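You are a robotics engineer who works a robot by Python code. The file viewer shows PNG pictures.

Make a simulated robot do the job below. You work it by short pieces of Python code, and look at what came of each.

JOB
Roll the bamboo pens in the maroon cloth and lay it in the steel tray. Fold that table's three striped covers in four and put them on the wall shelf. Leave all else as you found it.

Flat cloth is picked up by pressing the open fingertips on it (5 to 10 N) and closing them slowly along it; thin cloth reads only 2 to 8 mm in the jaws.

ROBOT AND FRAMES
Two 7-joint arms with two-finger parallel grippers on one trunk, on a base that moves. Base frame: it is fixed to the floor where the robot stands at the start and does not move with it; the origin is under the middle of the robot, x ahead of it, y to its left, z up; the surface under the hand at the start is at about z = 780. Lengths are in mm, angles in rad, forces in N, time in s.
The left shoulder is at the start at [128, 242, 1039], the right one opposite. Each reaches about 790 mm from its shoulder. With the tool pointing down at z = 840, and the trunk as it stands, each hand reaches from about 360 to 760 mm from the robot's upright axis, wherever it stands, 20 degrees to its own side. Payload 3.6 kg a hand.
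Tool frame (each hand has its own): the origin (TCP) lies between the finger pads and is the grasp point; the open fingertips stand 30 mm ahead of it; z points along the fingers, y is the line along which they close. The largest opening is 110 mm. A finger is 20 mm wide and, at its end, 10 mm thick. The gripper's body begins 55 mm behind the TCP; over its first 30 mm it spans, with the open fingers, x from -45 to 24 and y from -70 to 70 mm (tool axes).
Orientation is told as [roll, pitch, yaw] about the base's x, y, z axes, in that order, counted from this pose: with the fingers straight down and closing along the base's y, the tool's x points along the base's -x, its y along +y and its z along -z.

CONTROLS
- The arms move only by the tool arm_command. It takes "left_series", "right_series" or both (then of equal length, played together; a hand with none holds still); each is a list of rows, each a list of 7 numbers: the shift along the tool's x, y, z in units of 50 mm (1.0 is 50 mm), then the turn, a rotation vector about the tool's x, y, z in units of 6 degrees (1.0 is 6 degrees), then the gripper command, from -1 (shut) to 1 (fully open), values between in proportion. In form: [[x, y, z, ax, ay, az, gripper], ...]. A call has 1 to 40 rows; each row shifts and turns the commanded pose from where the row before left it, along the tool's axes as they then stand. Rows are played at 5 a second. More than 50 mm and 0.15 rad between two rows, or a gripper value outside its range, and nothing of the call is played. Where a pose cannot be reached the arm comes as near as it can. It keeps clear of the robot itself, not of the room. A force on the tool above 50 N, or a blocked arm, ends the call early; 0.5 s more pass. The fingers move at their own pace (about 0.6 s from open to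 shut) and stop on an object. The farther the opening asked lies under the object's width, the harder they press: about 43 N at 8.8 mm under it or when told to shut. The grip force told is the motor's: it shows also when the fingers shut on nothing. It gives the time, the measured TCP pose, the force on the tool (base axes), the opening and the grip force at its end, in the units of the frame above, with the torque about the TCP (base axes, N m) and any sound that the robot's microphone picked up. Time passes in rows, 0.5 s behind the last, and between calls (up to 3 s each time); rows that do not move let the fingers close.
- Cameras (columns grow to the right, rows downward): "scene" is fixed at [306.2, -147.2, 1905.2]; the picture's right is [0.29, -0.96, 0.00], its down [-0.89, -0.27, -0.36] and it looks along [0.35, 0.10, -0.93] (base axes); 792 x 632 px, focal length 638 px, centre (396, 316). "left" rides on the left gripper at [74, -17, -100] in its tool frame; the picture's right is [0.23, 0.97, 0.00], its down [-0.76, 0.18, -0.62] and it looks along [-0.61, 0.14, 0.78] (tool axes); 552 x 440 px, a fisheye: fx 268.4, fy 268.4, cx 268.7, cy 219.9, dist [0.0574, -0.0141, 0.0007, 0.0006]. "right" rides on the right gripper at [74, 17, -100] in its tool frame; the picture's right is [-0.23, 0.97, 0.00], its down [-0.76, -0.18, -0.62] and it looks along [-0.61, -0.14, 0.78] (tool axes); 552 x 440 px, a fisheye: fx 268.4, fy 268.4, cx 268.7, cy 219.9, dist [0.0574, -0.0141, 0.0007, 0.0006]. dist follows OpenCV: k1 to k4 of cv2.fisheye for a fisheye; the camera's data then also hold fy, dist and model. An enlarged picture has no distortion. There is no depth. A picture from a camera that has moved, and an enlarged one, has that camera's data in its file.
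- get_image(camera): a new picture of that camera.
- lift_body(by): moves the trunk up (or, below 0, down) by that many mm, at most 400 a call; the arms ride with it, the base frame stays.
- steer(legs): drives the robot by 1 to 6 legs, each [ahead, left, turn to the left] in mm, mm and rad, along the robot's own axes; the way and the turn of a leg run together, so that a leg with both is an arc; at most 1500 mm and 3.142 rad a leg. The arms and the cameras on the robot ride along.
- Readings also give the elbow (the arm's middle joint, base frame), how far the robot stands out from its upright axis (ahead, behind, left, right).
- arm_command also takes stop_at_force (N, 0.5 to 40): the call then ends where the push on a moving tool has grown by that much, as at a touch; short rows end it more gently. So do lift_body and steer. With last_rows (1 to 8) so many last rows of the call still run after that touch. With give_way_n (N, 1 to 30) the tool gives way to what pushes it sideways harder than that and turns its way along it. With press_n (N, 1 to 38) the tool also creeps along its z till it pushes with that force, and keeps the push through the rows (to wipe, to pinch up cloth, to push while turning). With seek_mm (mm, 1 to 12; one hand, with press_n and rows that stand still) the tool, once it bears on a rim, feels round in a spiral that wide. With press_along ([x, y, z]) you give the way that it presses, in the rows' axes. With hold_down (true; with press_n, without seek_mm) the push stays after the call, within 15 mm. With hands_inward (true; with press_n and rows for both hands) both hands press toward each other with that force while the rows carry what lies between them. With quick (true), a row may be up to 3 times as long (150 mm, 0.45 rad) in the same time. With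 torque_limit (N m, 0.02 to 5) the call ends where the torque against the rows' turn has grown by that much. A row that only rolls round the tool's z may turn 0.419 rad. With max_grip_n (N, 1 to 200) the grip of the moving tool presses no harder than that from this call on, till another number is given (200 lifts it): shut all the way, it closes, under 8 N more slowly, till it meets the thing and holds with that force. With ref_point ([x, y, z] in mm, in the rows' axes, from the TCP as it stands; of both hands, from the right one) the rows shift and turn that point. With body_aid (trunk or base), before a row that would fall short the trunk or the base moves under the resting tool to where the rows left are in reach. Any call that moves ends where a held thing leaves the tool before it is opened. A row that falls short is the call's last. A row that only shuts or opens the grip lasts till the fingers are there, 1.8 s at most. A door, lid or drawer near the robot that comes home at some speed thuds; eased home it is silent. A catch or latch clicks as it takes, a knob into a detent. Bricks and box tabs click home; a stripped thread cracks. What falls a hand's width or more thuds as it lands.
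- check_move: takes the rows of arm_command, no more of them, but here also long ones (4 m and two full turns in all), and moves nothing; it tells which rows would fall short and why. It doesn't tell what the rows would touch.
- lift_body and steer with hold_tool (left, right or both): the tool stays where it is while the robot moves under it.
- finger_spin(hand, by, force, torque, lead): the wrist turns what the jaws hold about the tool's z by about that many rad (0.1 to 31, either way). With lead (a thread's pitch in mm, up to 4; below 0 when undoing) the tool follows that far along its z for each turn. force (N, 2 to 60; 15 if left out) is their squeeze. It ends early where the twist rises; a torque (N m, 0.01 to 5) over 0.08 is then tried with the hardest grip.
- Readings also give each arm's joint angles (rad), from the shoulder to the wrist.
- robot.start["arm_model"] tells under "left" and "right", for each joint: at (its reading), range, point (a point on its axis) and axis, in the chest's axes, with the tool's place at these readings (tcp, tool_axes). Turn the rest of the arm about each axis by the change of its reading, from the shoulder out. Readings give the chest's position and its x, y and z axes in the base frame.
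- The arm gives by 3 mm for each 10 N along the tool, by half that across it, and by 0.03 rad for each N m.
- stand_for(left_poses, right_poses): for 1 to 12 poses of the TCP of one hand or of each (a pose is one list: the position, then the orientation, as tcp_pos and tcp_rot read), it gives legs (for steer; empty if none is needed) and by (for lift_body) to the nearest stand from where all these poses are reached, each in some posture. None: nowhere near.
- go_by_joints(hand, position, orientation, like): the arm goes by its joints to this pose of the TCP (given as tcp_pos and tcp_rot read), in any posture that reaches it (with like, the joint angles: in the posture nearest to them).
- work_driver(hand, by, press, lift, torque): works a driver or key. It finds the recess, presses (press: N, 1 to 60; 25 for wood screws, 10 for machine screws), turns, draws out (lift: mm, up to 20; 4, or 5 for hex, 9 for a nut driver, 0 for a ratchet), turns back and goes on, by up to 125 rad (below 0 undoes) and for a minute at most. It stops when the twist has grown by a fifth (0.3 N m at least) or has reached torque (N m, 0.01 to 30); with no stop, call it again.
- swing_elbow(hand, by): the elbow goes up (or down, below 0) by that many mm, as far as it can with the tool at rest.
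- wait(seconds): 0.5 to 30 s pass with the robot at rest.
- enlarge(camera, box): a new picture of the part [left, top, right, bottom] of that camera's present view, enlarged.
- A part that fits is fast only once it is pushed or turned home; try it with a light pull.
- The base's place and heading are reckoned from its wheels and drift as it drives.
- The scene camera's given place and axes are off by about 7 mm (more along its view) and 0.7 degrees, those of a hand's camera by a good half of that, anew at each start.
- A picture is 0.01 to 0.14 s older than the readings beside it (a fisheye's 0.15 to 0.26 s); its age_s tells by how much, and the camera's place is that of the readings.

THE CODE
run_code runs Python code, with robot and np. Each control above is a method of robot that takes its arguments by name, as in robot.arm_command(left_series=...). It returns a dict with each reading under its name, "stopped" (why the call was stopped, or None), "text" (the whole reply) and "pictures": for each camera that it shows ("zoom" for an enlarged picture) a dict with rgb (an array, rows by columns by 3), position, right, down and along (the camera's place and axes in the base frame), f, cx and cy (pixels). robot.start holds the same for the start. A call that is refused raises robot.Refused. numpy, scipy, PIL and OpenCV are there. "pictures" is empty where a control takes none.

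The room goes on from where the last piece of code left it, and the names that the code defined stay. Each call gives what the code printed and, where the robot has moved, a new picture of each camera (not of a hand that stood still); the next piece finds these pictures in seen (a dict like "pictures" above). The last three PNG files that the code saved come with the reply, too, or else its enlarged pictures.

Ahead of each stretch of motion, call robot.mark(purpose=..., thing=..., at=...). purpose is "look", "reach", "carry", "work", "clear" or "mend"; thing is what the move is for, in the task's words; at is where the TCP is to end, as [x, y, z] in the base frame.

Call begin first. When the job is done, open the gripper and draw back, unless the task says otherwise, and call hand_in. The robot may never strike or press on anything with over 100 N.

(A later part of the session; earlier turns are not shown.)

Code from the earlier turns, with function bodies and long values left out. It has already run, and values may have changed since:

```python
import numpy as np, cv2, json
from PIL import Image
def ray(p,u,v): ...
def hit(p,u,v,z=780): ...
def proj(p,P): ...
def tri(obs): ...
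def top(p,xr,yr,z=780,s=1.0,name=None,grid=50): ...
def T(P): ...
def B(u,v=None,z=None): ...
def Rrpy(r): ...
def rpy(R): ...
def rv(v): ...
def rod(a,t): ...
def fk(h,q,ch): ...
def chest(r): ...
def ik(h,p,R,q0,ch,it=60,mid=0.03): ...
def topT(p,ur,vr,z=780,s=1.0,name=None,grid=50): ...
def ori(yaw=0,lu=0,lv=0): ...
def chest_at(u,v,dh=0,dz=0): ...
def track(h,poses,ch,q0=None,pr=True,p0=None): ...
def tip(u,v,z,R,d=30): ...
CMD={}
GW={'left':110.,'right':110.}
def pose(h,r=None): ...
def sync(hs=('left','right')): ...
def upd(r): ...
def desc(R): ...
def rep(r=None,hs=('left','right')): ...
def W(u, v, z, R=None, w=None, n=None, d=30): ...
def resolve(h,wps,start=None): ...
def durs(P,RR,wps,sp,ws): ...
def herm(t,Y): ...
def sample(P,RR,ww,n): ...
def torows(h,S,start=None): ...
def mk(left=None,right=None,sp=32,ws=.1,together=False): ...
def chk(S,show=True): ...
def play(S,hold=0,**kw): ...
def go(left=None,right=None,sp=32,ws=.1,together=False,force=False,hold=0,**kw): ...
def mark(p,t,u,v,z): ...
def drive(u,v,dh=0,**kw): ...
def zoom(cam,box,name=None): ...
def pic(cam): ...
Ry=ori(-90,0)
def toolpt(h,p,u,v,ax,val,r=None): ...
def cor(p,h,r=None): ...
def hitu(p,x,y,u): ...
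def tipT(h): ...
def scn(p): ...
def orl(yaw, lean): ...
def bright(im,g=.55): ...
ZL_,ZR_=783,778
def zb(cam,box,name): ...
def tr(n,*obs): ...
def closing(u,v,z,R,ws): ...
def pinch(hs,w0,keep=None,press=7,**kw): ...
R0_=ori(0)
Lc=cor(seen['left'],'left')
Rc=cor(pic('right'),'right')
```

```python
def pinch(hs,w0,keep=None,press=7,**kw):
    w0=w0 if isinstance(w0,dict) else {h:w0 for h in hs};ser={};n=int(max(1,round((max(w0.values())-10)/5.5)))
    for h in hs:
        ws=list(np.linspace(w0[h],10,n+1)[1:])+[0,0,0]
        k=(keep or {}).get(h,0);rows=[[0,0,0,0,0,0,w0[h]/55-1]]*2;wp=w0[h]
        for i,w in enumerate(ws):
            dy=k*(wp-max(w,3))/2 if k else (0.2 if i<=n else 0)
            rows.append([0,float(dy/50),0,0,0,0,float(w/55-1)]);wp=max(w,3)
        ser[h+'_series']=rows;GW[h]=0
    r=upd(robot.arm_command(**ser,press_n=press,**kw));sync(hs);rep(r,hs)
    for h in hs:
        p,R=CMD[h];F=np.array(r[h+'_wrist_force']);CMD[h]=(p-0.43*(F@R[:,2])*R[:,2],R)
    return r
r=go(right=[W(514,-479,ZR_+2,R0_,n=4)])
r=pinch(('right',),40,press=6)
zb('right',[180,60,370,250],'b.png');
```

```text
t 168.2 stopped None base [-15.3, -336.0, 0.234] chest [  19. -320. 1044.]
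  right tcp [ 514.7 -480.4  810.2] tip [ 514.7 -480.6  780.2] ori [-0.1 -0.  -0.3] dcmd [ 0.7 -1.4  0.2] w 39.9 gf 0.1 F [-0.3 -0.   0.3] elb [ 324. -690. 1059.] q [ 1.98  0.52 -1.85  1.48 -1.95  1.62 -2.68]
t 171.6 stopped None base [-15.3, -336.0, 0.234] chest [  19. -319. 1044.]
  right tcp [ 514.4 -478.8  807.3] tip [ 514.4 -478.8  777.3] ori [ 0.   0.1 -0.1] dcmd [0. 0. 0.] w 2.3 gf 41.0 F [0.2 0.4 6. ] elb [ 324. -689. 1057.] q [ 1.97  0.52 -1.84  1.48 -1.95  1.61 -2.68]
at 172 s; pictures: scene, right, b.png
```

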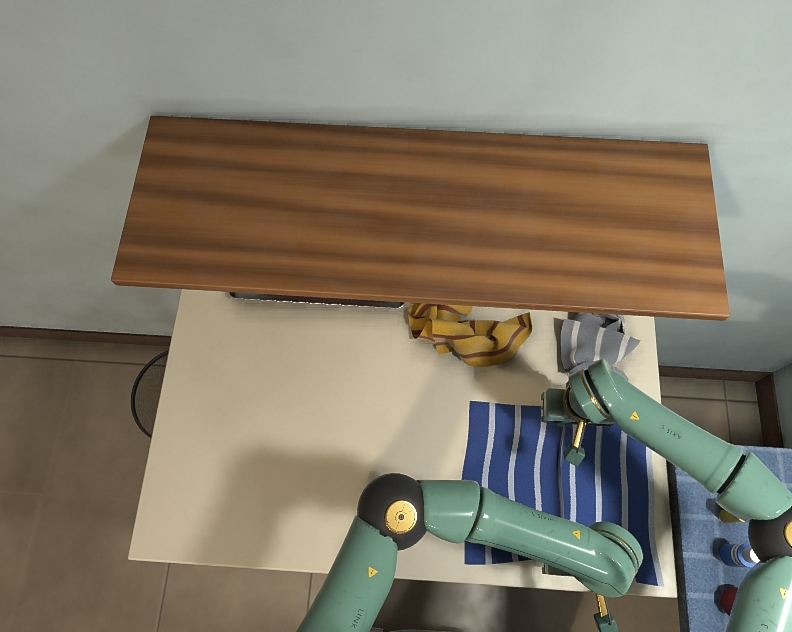

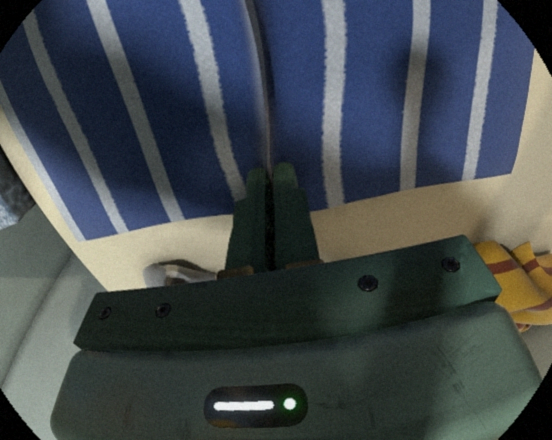

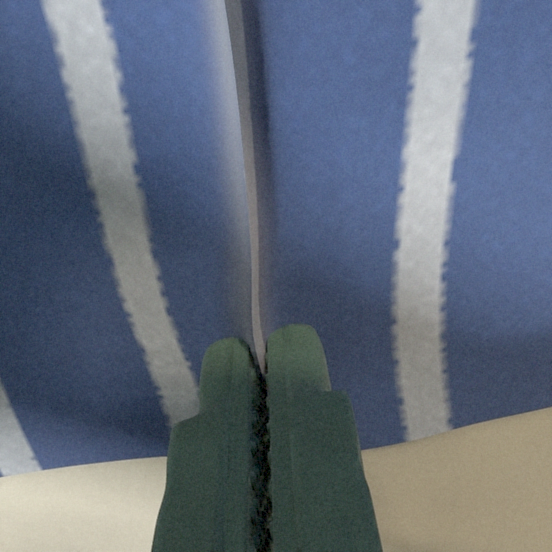

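```python
mark('work','blue striped cover',518,-488,985)
r=go(left=[W(283,-478,ZL_+60,R0_,n=5),W(282,-486,ZL_+182,R0_,n=8)],right=[W(519,-480,ZR_+54,ori(0,1),n=5),W(521,-486,ZR_+175,ori(0,3),n=8)])
```

```text
t 174.6 stopped None base [-15.3, -336.0, 0.234] chest [  19. -320. 1045.]
  left tcp [ 283.6 -486.4  995.5] tip [ 283.2 -486.2  965.5] ori [ 0.  -0.7  0.2] dcmd [ 1.6 -0.4  0.5] w 1.3 gf 42.9 F [0.2 0.1 0.3] elb [ 290. -197. 1177.] q [ 2.37 -0.31 -1.53  1.37  2.67 -1.89  2.28]
  right tcp [ 520.8 -485.3  983.6] tip [ 522.  -485.3  953.6] ori [-0.1  2.4 -0. ] dcmd [1.4 0.7 0.6] w 2.3 gf 41.9 F [-0.7  0.1  0.1] elb [ 303. -685. 1154.] q [ 2.32  0.5  -1.83  1.4  -1.84  1.92 -2.9 ]
at 175 s; pictures: scene, right, left
```

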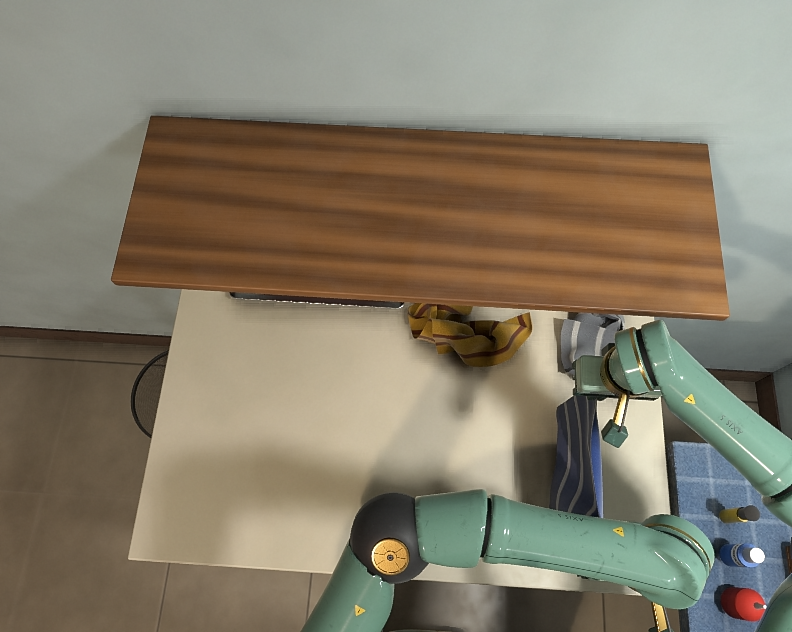

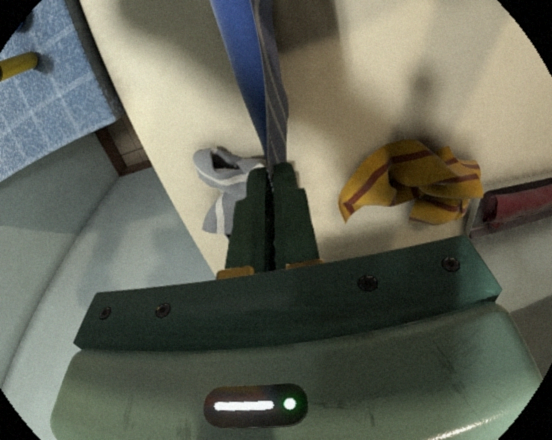

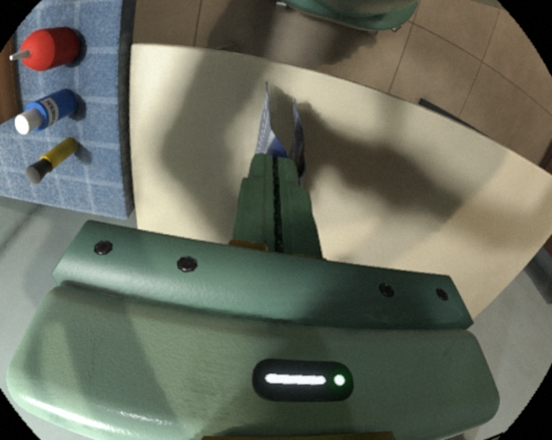

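```python
YG1=cor(zb('right',[330,120,500,250],'a.png'),'right');GG1=cor(zb('right',[170,130,290,260],'b.png'),'right');zb('right',[460,160,552,250],'c.png')
mark('work','blue striped cover',521,-296,815)
path=[(-462,168,0,3),(-422,133,-3,3),(-366,76,-8,3),(-322,30,-12,3),(-300,7,-14,4)]
S=mk(left=[W(282,v,ZL_+z,ori(0,0,l),n=n) for v,z,l,n in path],right=[W(521,v,ZR_+max(z-5,6),ori(0,2,l*.8),n=n) for v,z,l,n in path])
if chk(S): r=play(S)
```

```text
check 16 rows: every row is in reach
t 180.2 stopped None base [-15.3, -336.0, 0.234] chest [  20. -319. 1044.]
  left tcp [ 282.7 -292.9  820.3] tip [ 282.5 -300.1  791.2] ori [ -0.1  -0.3 -13.8] dcmd [ 0.7 -0.1  1.2] w 1.3 gf 43.2 F [1.9 0.1 1.1] elb [ 328.   37. 1031.] q [ 1.87  0.46 -1.68  2.29  1.86 -1.49  2.27]
  right tcp [ 519.9 -293.8  813.5] tip [ 520.8 -299.5  784.1] ori [  0.    1.6 -11. ] dcmd [-0.   0.4  0.1] w 2.3 gf 41.2 F [-2.1 -0.1  1.8] elb [ 343. -484. 1058.] q [ 1.98 -0.15 -1.93  0.92 -1.94  1.8  -2.66]
at 180 s; pictures: scene, right, left, a.png, b.png, c.png
```

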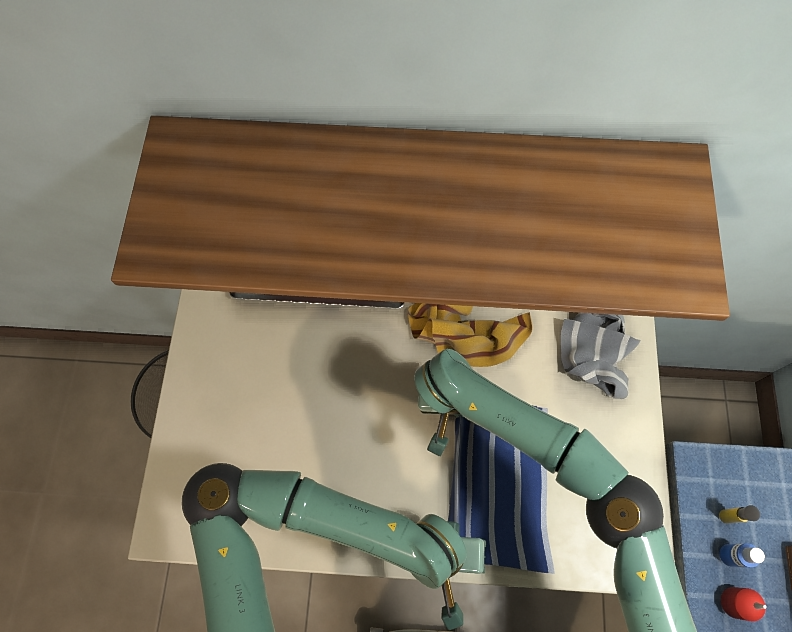

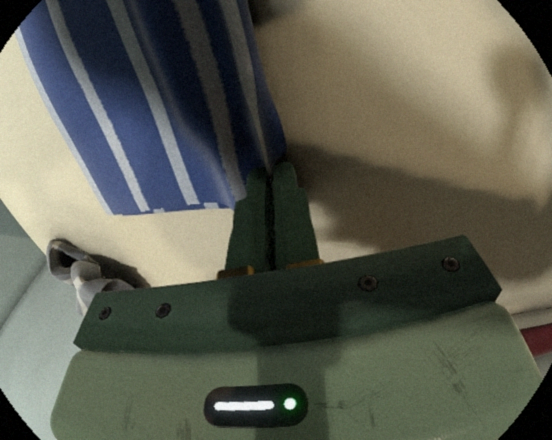

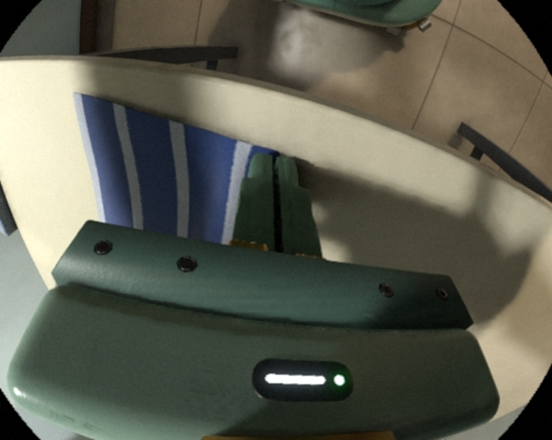

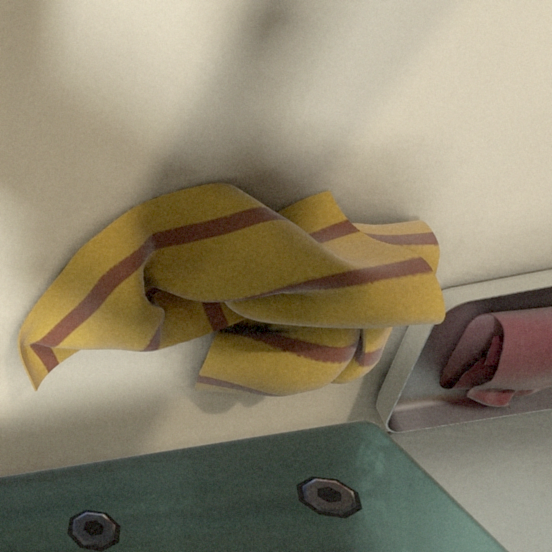

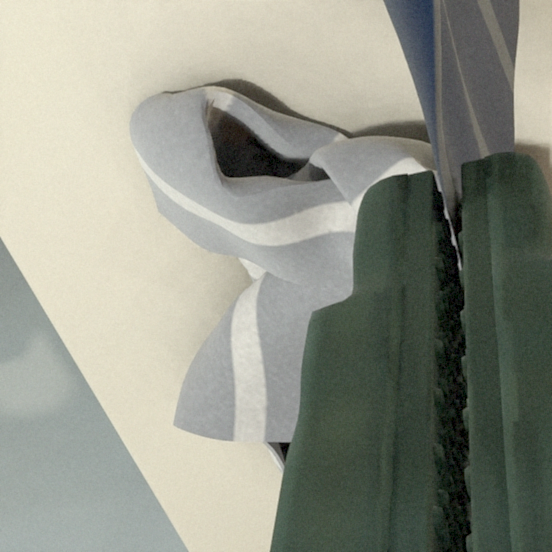

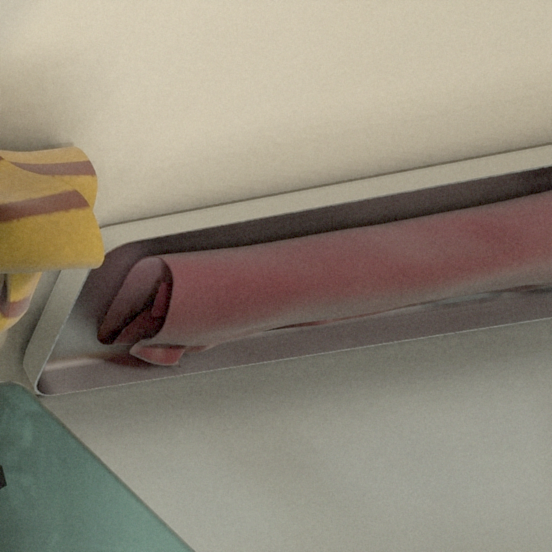

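```python
mark('reach','blue striped cover',402,-452,845)
Ra=ori(0,0,-14);Rb=ori(0,2,-11)
S=mk(left=[W(282,-292,ZL_+10,Ra,w=18,n=3),W(282,-268,ZL_+16,Ra,n=3),W(290,-250,ZL_+50,ori(-8,0,-8),n=3),W(350,-245,ZL_+55,ori(-60,0,0),w=40,n=7),W(402,-290,ZL_+40,Ry,n=6)],
     right=[W(521,-292,ZR_+8,Rb,w=18,n=3),W(521,-268,ZR_+14,ori(0,2,-6),n=3),W(520,-275,ZR_+50,ori(-8,2,0),n=3),W(470,-430,ZR_+55,ori(-60,0,0),w=40,n=7),W(402,-458,ZR_+40,Ry,n=6)],ws=.13)
print([round(np.linalg.norm((a[0]-b[0])[:2])) for a,b in zip(S['left'],S['right'])])
if chk(S): r=play(S)
```

```text
[238, 238, 238, 238, 239, 238, 236, 234, 231, 226, 221, 215, 213, 213, 216, 219, 221, 215, 202, 189, 178, 170, 168]
check 23 rows: every row is in reach
t 185.3 stopped None base [-15.3, -336.0, 0.234] chest [  20. -320. 1043.]
  left tcp [ 402.6 -290.5  853.1] tip [ 402.1 -290.3  823.1] ori [-90.2  -0.8   0.4] dcmd [ 0.6 -0.5  0.1] w 40.3 gf 0.0 F [-0.1 -0.1  0.4] elb [ 342.  -10. 1017.] q [ 1.8   0.3  -1.46  1.77  2.22 -2.06  0.58]
  right tcp [ 402.1 -457.9  849.8] tip [ 402.  -458.   819.8] ori [-89.9  -0.2  -0.2] dcmd [0.1 0.1 1.8] w 40.3 gf 0.1 F [-0.3 -0.   0.3] elb [ 304. -729. 1054.] q [ 1.95  0.67 -1.65  1.99 -2.11  1.85 -0.83]
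at 185 s; pictures: scene, right, left
```

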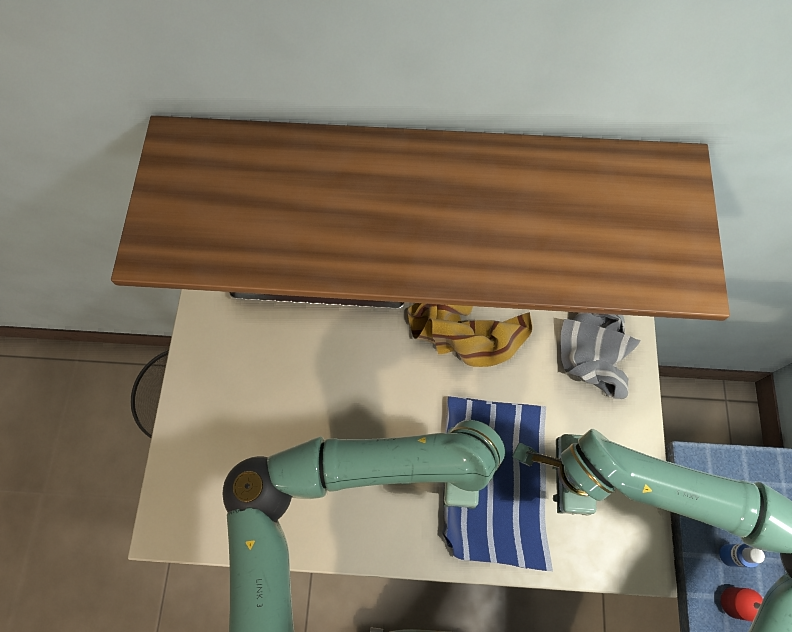

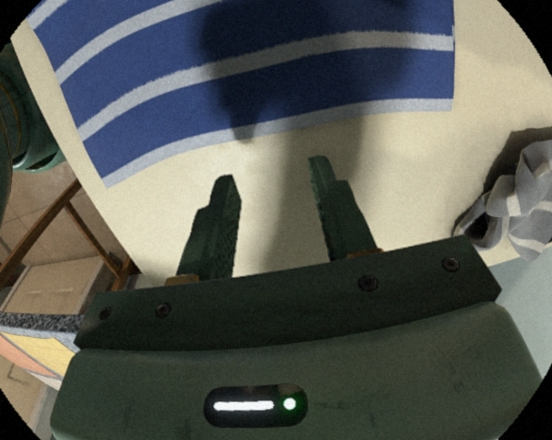

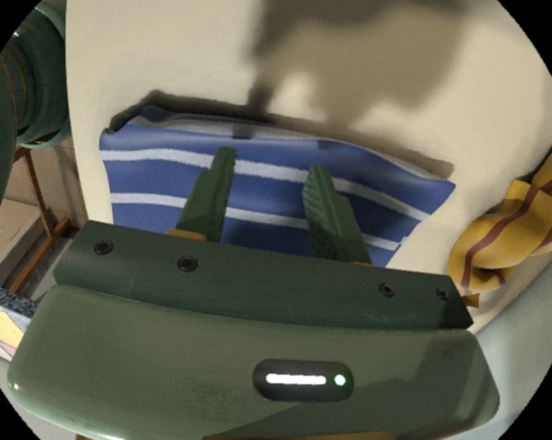

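```python
Zs=scn(zoom('scene',[420,385,580,585]))
a=topT(Zs,(240,570),(-490,-240),z=783,s=2.4,grid=20)
Rc=cor(seen['right'],'right');Lc=cor(seen['left'],'left')
b=topT(Lc,(240,570),(-400,-240),z=785,s=2.4,grid=20);c=topT(Rc,(240,570),(-500,-340),z=779,s=2.4,grid=20)
Image.fromarray(np.hstack([b,a,c])).save('a.png')
zb('left',[85,85,225,195],'b.png');zb('left',[330,120,470,260],'c.png');
```

```text
at 185 s; pictures: a.png, b.png, c.png
```

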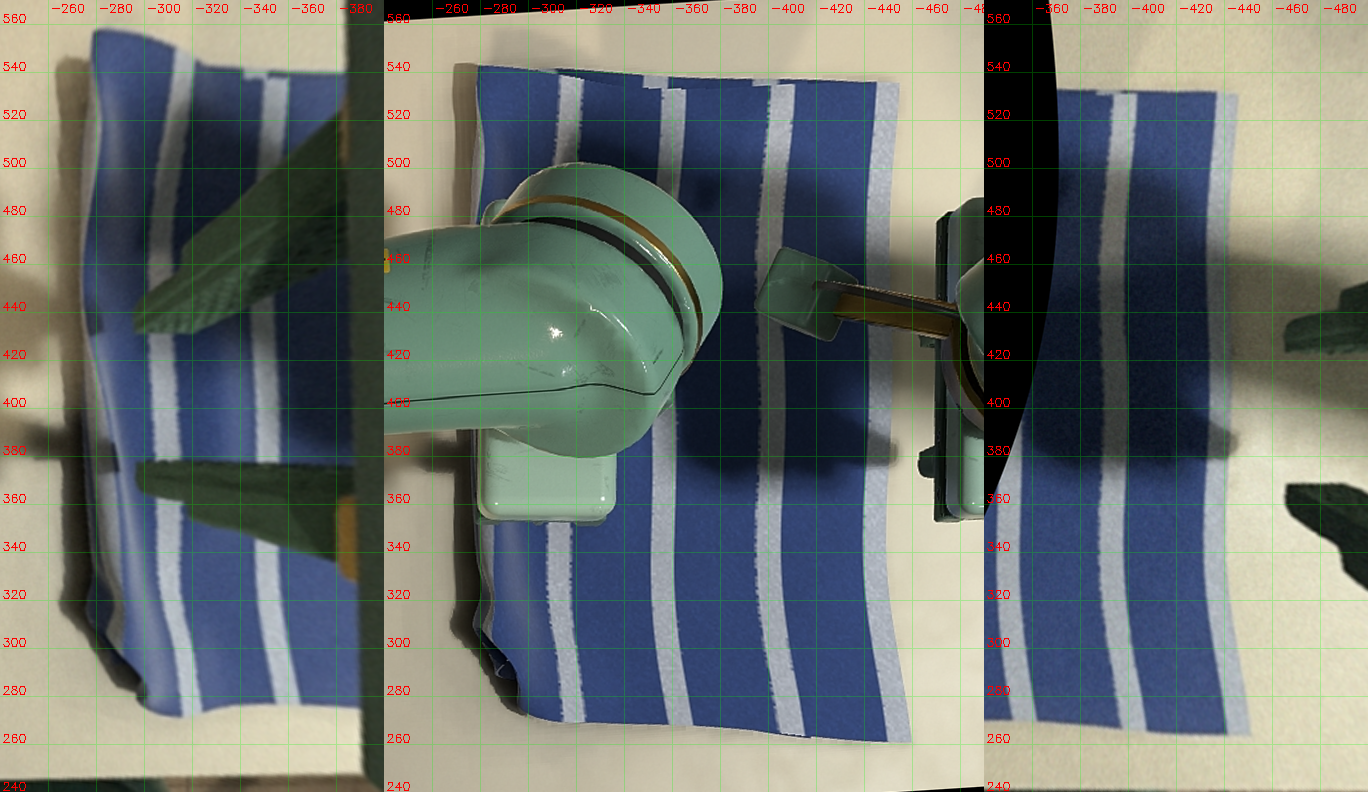

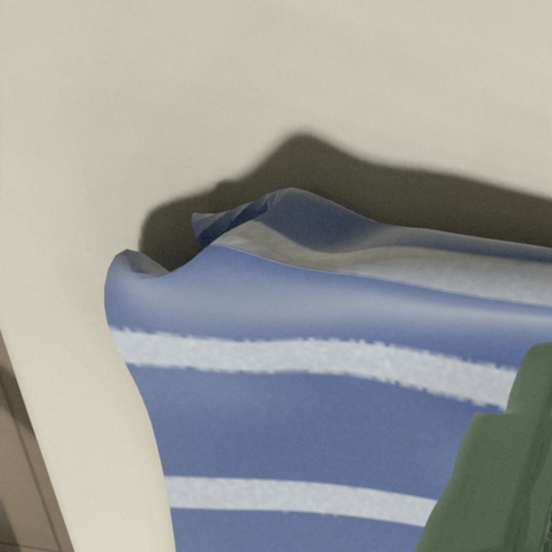

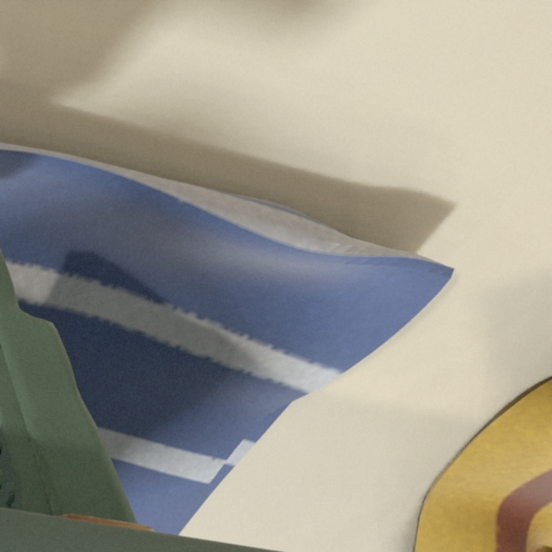

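```python
Zc=scn(zoom('scene',[440,405,600,520],'a.png'))
sc=scn(seen['scene'])
for z in (945,960,975): print(z,T(hit(sc,512.5,455,z)).round(1))
print('wrist',T(hit(sc,504,452,1030)).round(1),tipT('left'),tipT('right'))
```

```text
945 [ 418.  -366.9  945. ]
960 [ 415.5 -364.3  960. ]
975 [ 413.  -361.8  975. ]
wrist [ 407.1 -340.9 1030. ] [ 402.15 -290.29  823.1 ] [ 402.01 -458.01  819.8 ]
at 185 s; pictures: a.png
```

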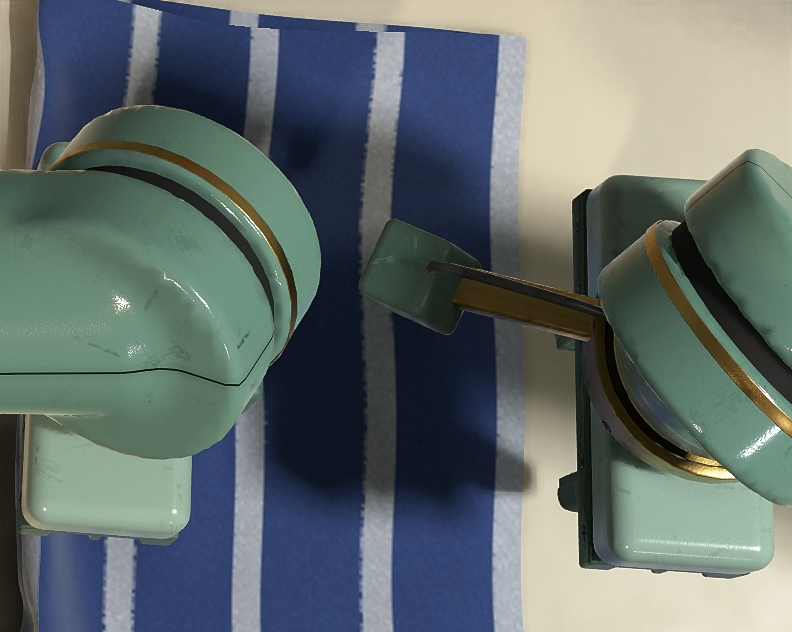

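```python
mark('work','blue striped cover',398,-435,808)
RLo=ori(-92,0,-4);RRo=ori(-92,0,4)
r=go(left=[W(404.5,-290,ZL_+20,RLo,n=3),W(404.5,-290,ZL_+3,RLo,n=4)],right=[W(398,-436,ZR_+20,RRo,n=3),W(398,-433,ZR_+3,RRo,n=4)])
r=pinch(('left','right'),40,press=7)
zb('left',[170,80,380,270],'a.png');zb('right',[170,60,380,250],'b.png');
```

```text
t 187.1 stopped None base [-15.3, -336.0, 0.234] chest [  19. -319. 1044.]
  left tcp [ 404.5 -288.2  815.7] tip [ 404.4 -290.2  785.8] ori [-92.   -0.2  -3.8] dcmd [ 0.  -0.3 -0.2] w 40.3 gf 0.2 F [-0.3 -0.   2.2] elb [332.   2. 973.] q [ 1.65  0.34 -1.4   1.8   2.06 -2.01  0.48]
  right tcp [ 398.8 -435.   812. ] tip [ 398.7 -432.9  782.1] ori [-92.1  -0.1   3.9] dcmd [0.8 0.1 1.1] w 40.3 gf 0.0 F [-0.3  0.1  0. ] elb [ 308. -722. 1023.] q [ 1.83  0.64 -1.63  1.98 -2.16  1.73 -0.72]
t 199.1 stopped None base [-15.3, -336.0, 0.234] chest [  19. -319. 1044.]
  left tcp [ 405.3 -289.5  814.7] tip [ 405.1 -291.5  784.8] ori [-92.   -0.3  -3.9] dcmd [0. 0. 0.] w 3.6 gf 6.6 F [-0.9  0.9  8.7] elb [332.   1. 973.] q [ 1.65  0.34 -1.41  1.79  2.05 -2.    0.47]
  right tcp [ 399.3 -434.3  808.7] tip [ 399.3 -432.2  778.8] ori [-92.1  -0.    4. ] dcmd [0. 0. 0.] w 3.8 gf 11.8 F [-0.6 -0.5  5.2] elb [ 309. -722. 1021.] q [ 1.82  0.64 -1.63  1.97 -2.16  1.72 -0.72]
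at 199 s; pictures: scene, right, left, a.png, b.png
```

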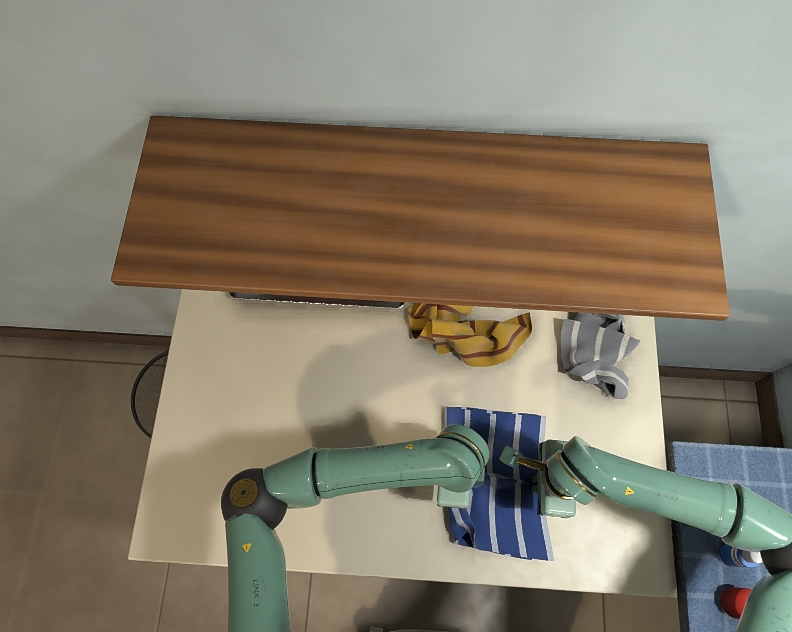

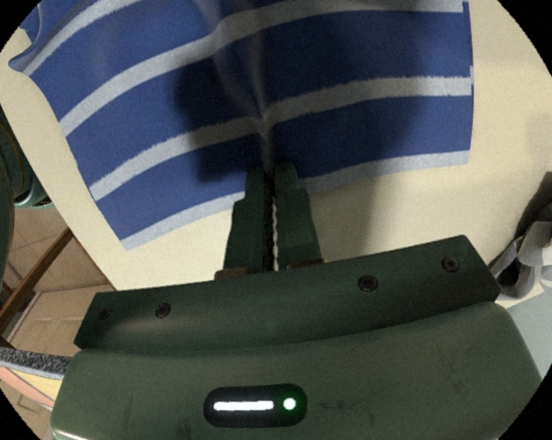

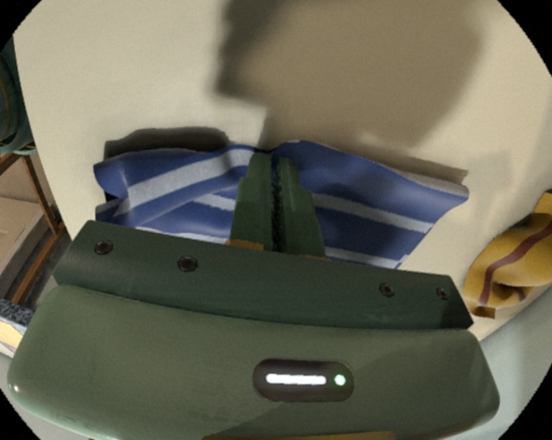

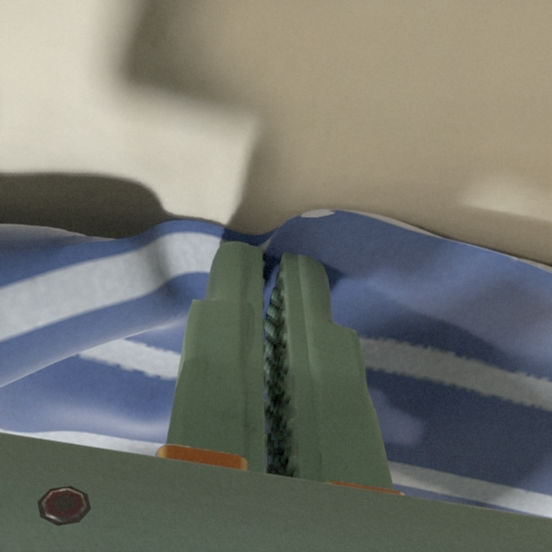

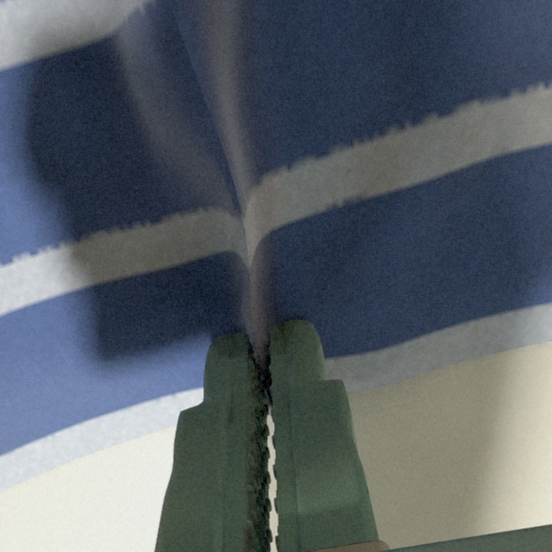

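```python
a=tipT('left');b=tipT('right')
r=go(left=[W(a[0],a[1],a[2]-1,n=2),W(a[0],a[1]+1,ZL_+35,n=5)],right=[W(b[0],b[1],b[2]-1,n=2),W(b[0],b[1]-1,ZR_+35,n=5)])
zb('left',[90,80,470,280],'a.png');zb('right',[120,0,440,270],'b.png');Zs=scn(zoom('scene',[420,395,580,575],'c.png'))
```

```text
t 200.9 stopped None base [-15.3, -336.0, 0.234] chest [  19. -319. 1044.]
  left tcp [ 406.  -287.3  848.4] tip [ 405.8 -289.3  818.5] ori [-92.   -0.4  -3.9] dcmd [0.7 1.2 0.5] w 2.1 gf 42.8 F [-0.2 -0.1  0.4] elb [ 336.    3. 1000.] q [ 1.74  0.35 -1.4   1.8   2.16 -2.03  0.5 ]
  right tcp [ 399.5 -435.2  842.5] tip [ 399.5 -433.1  812.6] ori [-92.1  -0.1   4. ] dcmd [ 0.2  0.  -0.4] w 3.8 gf 11.0 F [-0.2  0.3  0. ] elb [ 308. -723. 1040.] q [ 1.89  0.64 -1.6   1.99 -2.11  1.78 -0.74]
at 201 s; pictures: scene, right, left, a.png, b.png, c.png
```

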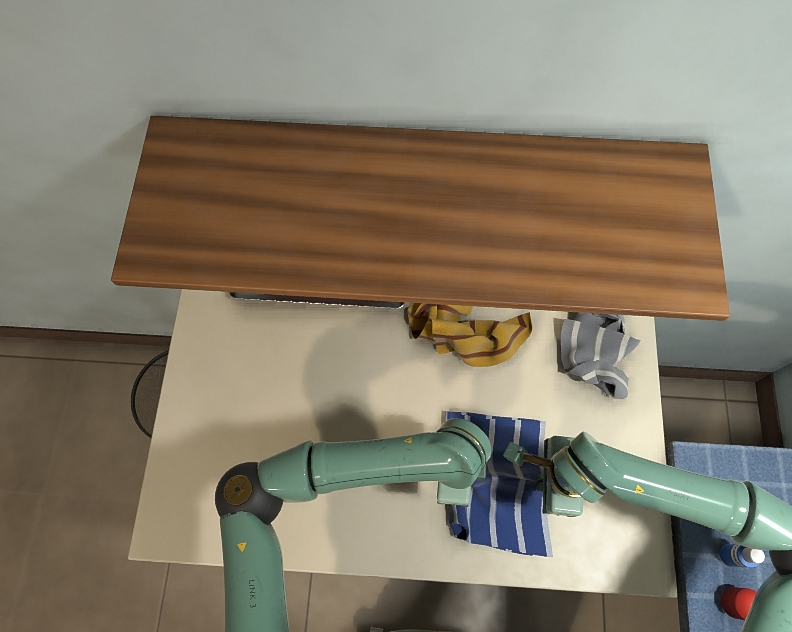

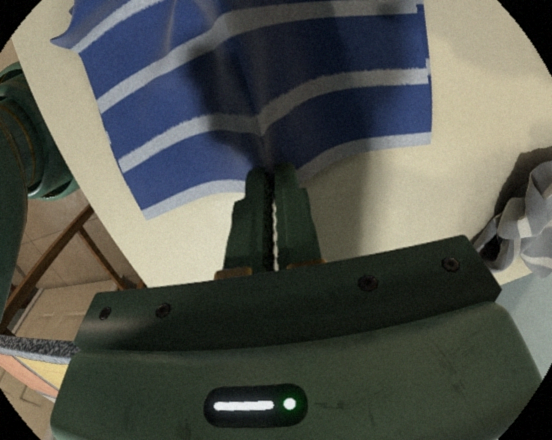

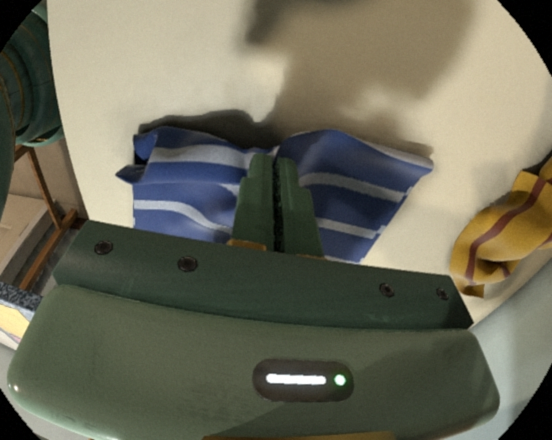

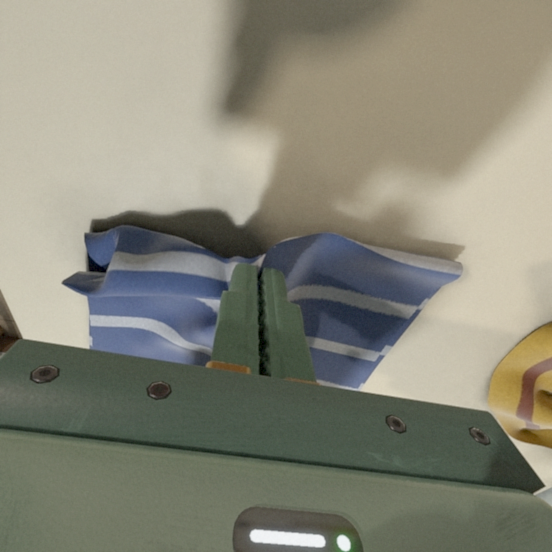

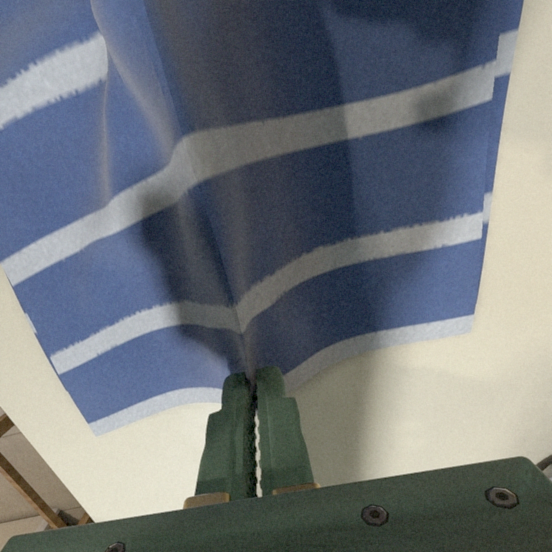

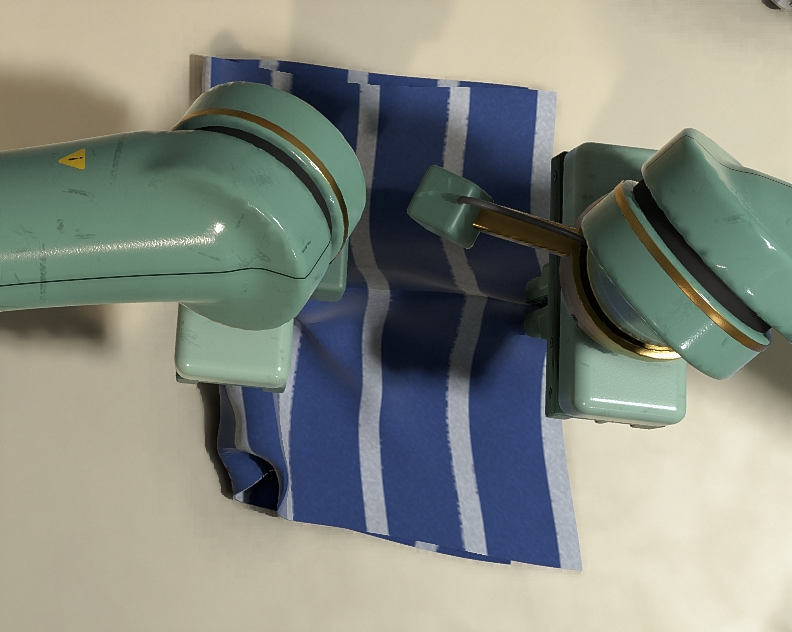

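```python
mark('carry','blue striped cover',600,-490,1175)
r=go(left=[W(404,-288,ZL_+150,ori(-91,0,-4),n=9)],right=[W(402,-433,ZR_+150,ori(-91,0,4),n=9)])
def P6(u,v,z,R):
    p,R=tip(u,v,z,R);return [float(x) for x in np.r_[p,rpy(R)]]
for vc in (-360,-420):
    print(robot.stand_for(left_poses=[P6(760,vc+72,1275,ori(-90,60,-4)),P6(625,vc+72,1153,ori(-90,40,-4))],right_poses=[P6(760,vc-72,1275,ori(-90,60,4)),P6(625,vc-72,1153,ori(-90,40,4))])['text'])
zb('left',[150,60,400,280],'a.png');zb('right',[150,0,400,250],'b.png');
```

```text
t 203.0 stopped None base [-15.3, -336.0, 0.234] chest [  19. -319. 1045.]
  left tcp [ 405.6 -285.1  963.7] tip [ 405.3 -287.2  933.8] ori [-91.   -0.5  -4. ] dcmd [1.6 0.8 0.8] w 2.1 gf 42.9 F [-0.4 -0.7  0.4] elb [ 335.    1. 1087.] q [ 2.02  0.34 -1.38  1.73  2.5  -2.13  0.57]
  right tcp [ 402.6 -435.   957. ] tip [ 402.5 -432.8  927.1] ori [-91.1  -0.2   4.1] dcmd [ 0.6  0.1 -0.9] w 3.8 gf 11.6 F [-0.4  0.5 -0.1] elb [ 302. -717. 1107.] q [ 2.12  0.62 -1.52  1.91 -1.95  1.98 -0.89]
legs: [[225.0, 0.0, 0.0]]
by: 100.0
legs: [[225.0, 0.0, 0.0]]
by: 100.0
at 204 s; pictures: scene, right, left, a.png, b.png
```

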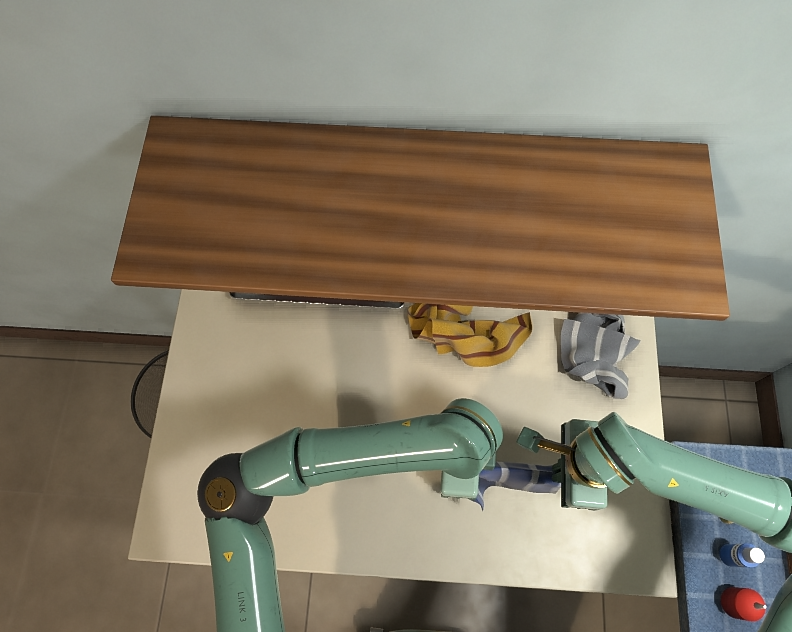

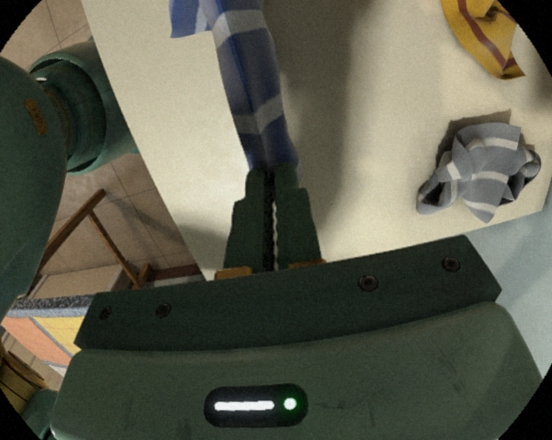

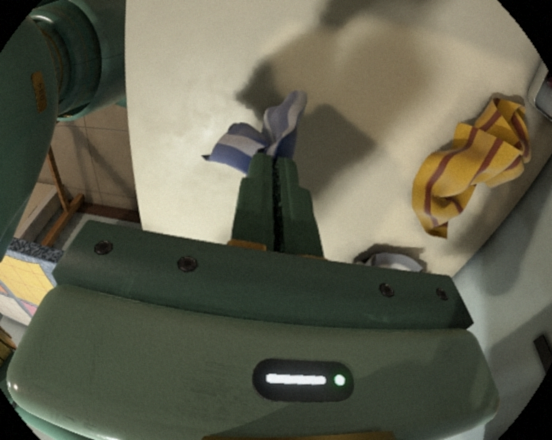

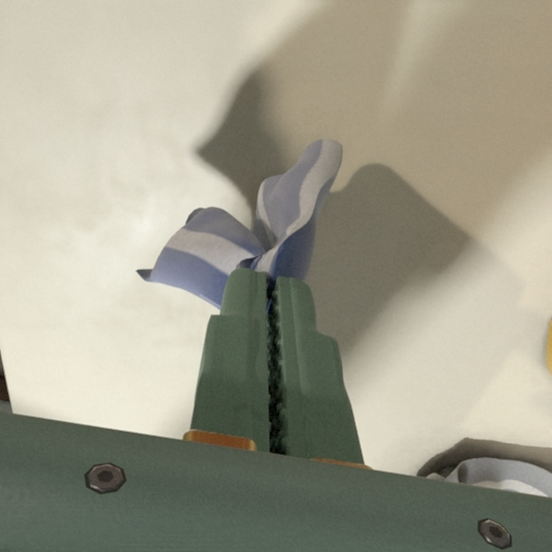

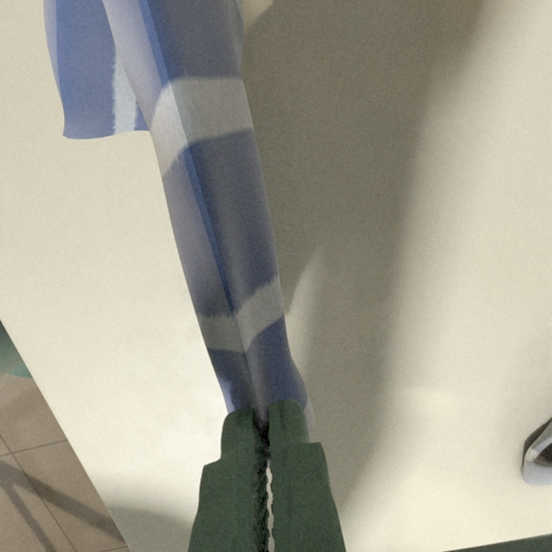

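```python
Zl=cor(zb('left',[190,80,320,210],'a.png'),'left');Zr=cor(zb('right',[155,0,315,160],'b.png'),'right');Zs=scn(zb('scene',[455,440,575,530],'c.png'))
Lc=cor(seen['left'],'left');Rc=cor(seen['right'],'right');sc=scn(seen['scene'])
tr('tip',(Lc,203,156),(Rc,171,38));tr('tip',(Lc,203,156),(sc,484,510));
```

```text
tip [ 350.1 -331.5  853.9] [0.5 0.5]
tip [ 346.7 -339.9  838.4] [1.3 1.3]
at 206 s; pictures: a.png, b.png, c.png
```

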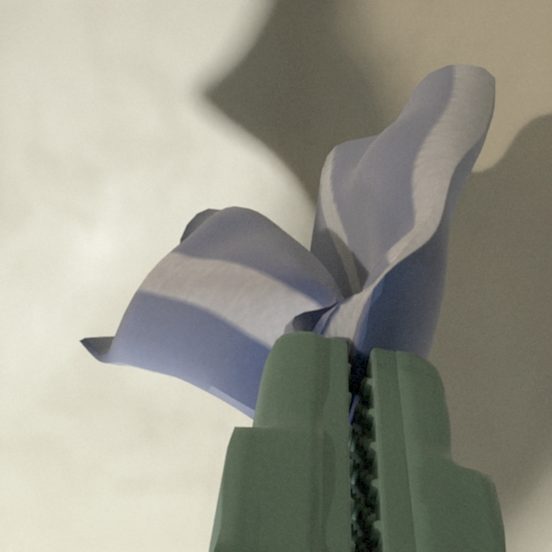

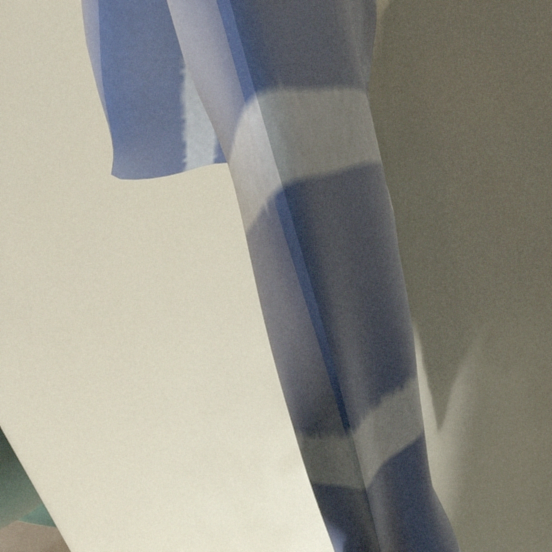

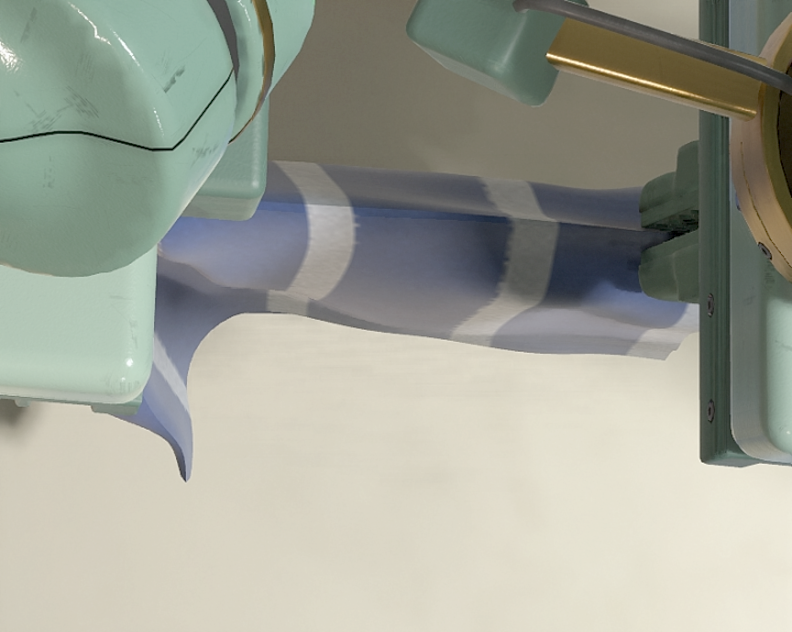

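```python
mark('mend','blue striped cover',505,-433,820)
path=[(405,128,3),(436,88,3),(474,44,3),(500,12,4)]
RLo=ori(-90,0,-4);RRo=ori(-90,0,4)
r=go(left=[W(u,-288,ZL_+z,RLo,n=n) for u,z,n in path],right=[W(u,-433,ZR_+z,RRo,n=n) for u,z,n in path])
zb('left',[60,60,340,280],'a.png');zb('right',[60,0,340,260],'b.png');Zs=scn(zb('scene',[420,385,580,520],'c.png'))
```

```text
t 208.9 stopped None base [-15.3, -336.0, 0.234] chest [  19. -320. 1044.]
  left tcp [ 500.8 -285.   826.5] tip [ 500.7 -287.   796.6] ori [-90.   -0.2  -3.9] dcmd [0.8 0.9 1.6] w 2.1 gf 42.7 F [-0.3 -0.5  4. ] elb [341. -34. 982.] q [ 1.68  0.23 -1.33  1.35  2.05 -2.04  0.19]
  right tcp [ 500.  -434.9  818.7] tip [ 499.8 -432.9  788.8] ori [-89.8  -0.3   3.8] dcmd [-0.   0.2 -1.2] w 3.8 gf 11.6 F [-0.4 -0.   1.4] elb [ 329. -680. 1034.] q [ 1.87  0.49 -1.66  1.52 -2.06  1.72 -1.06]
at 209 s; pictures: scene, right, left, a.png, b.png, c.png
```

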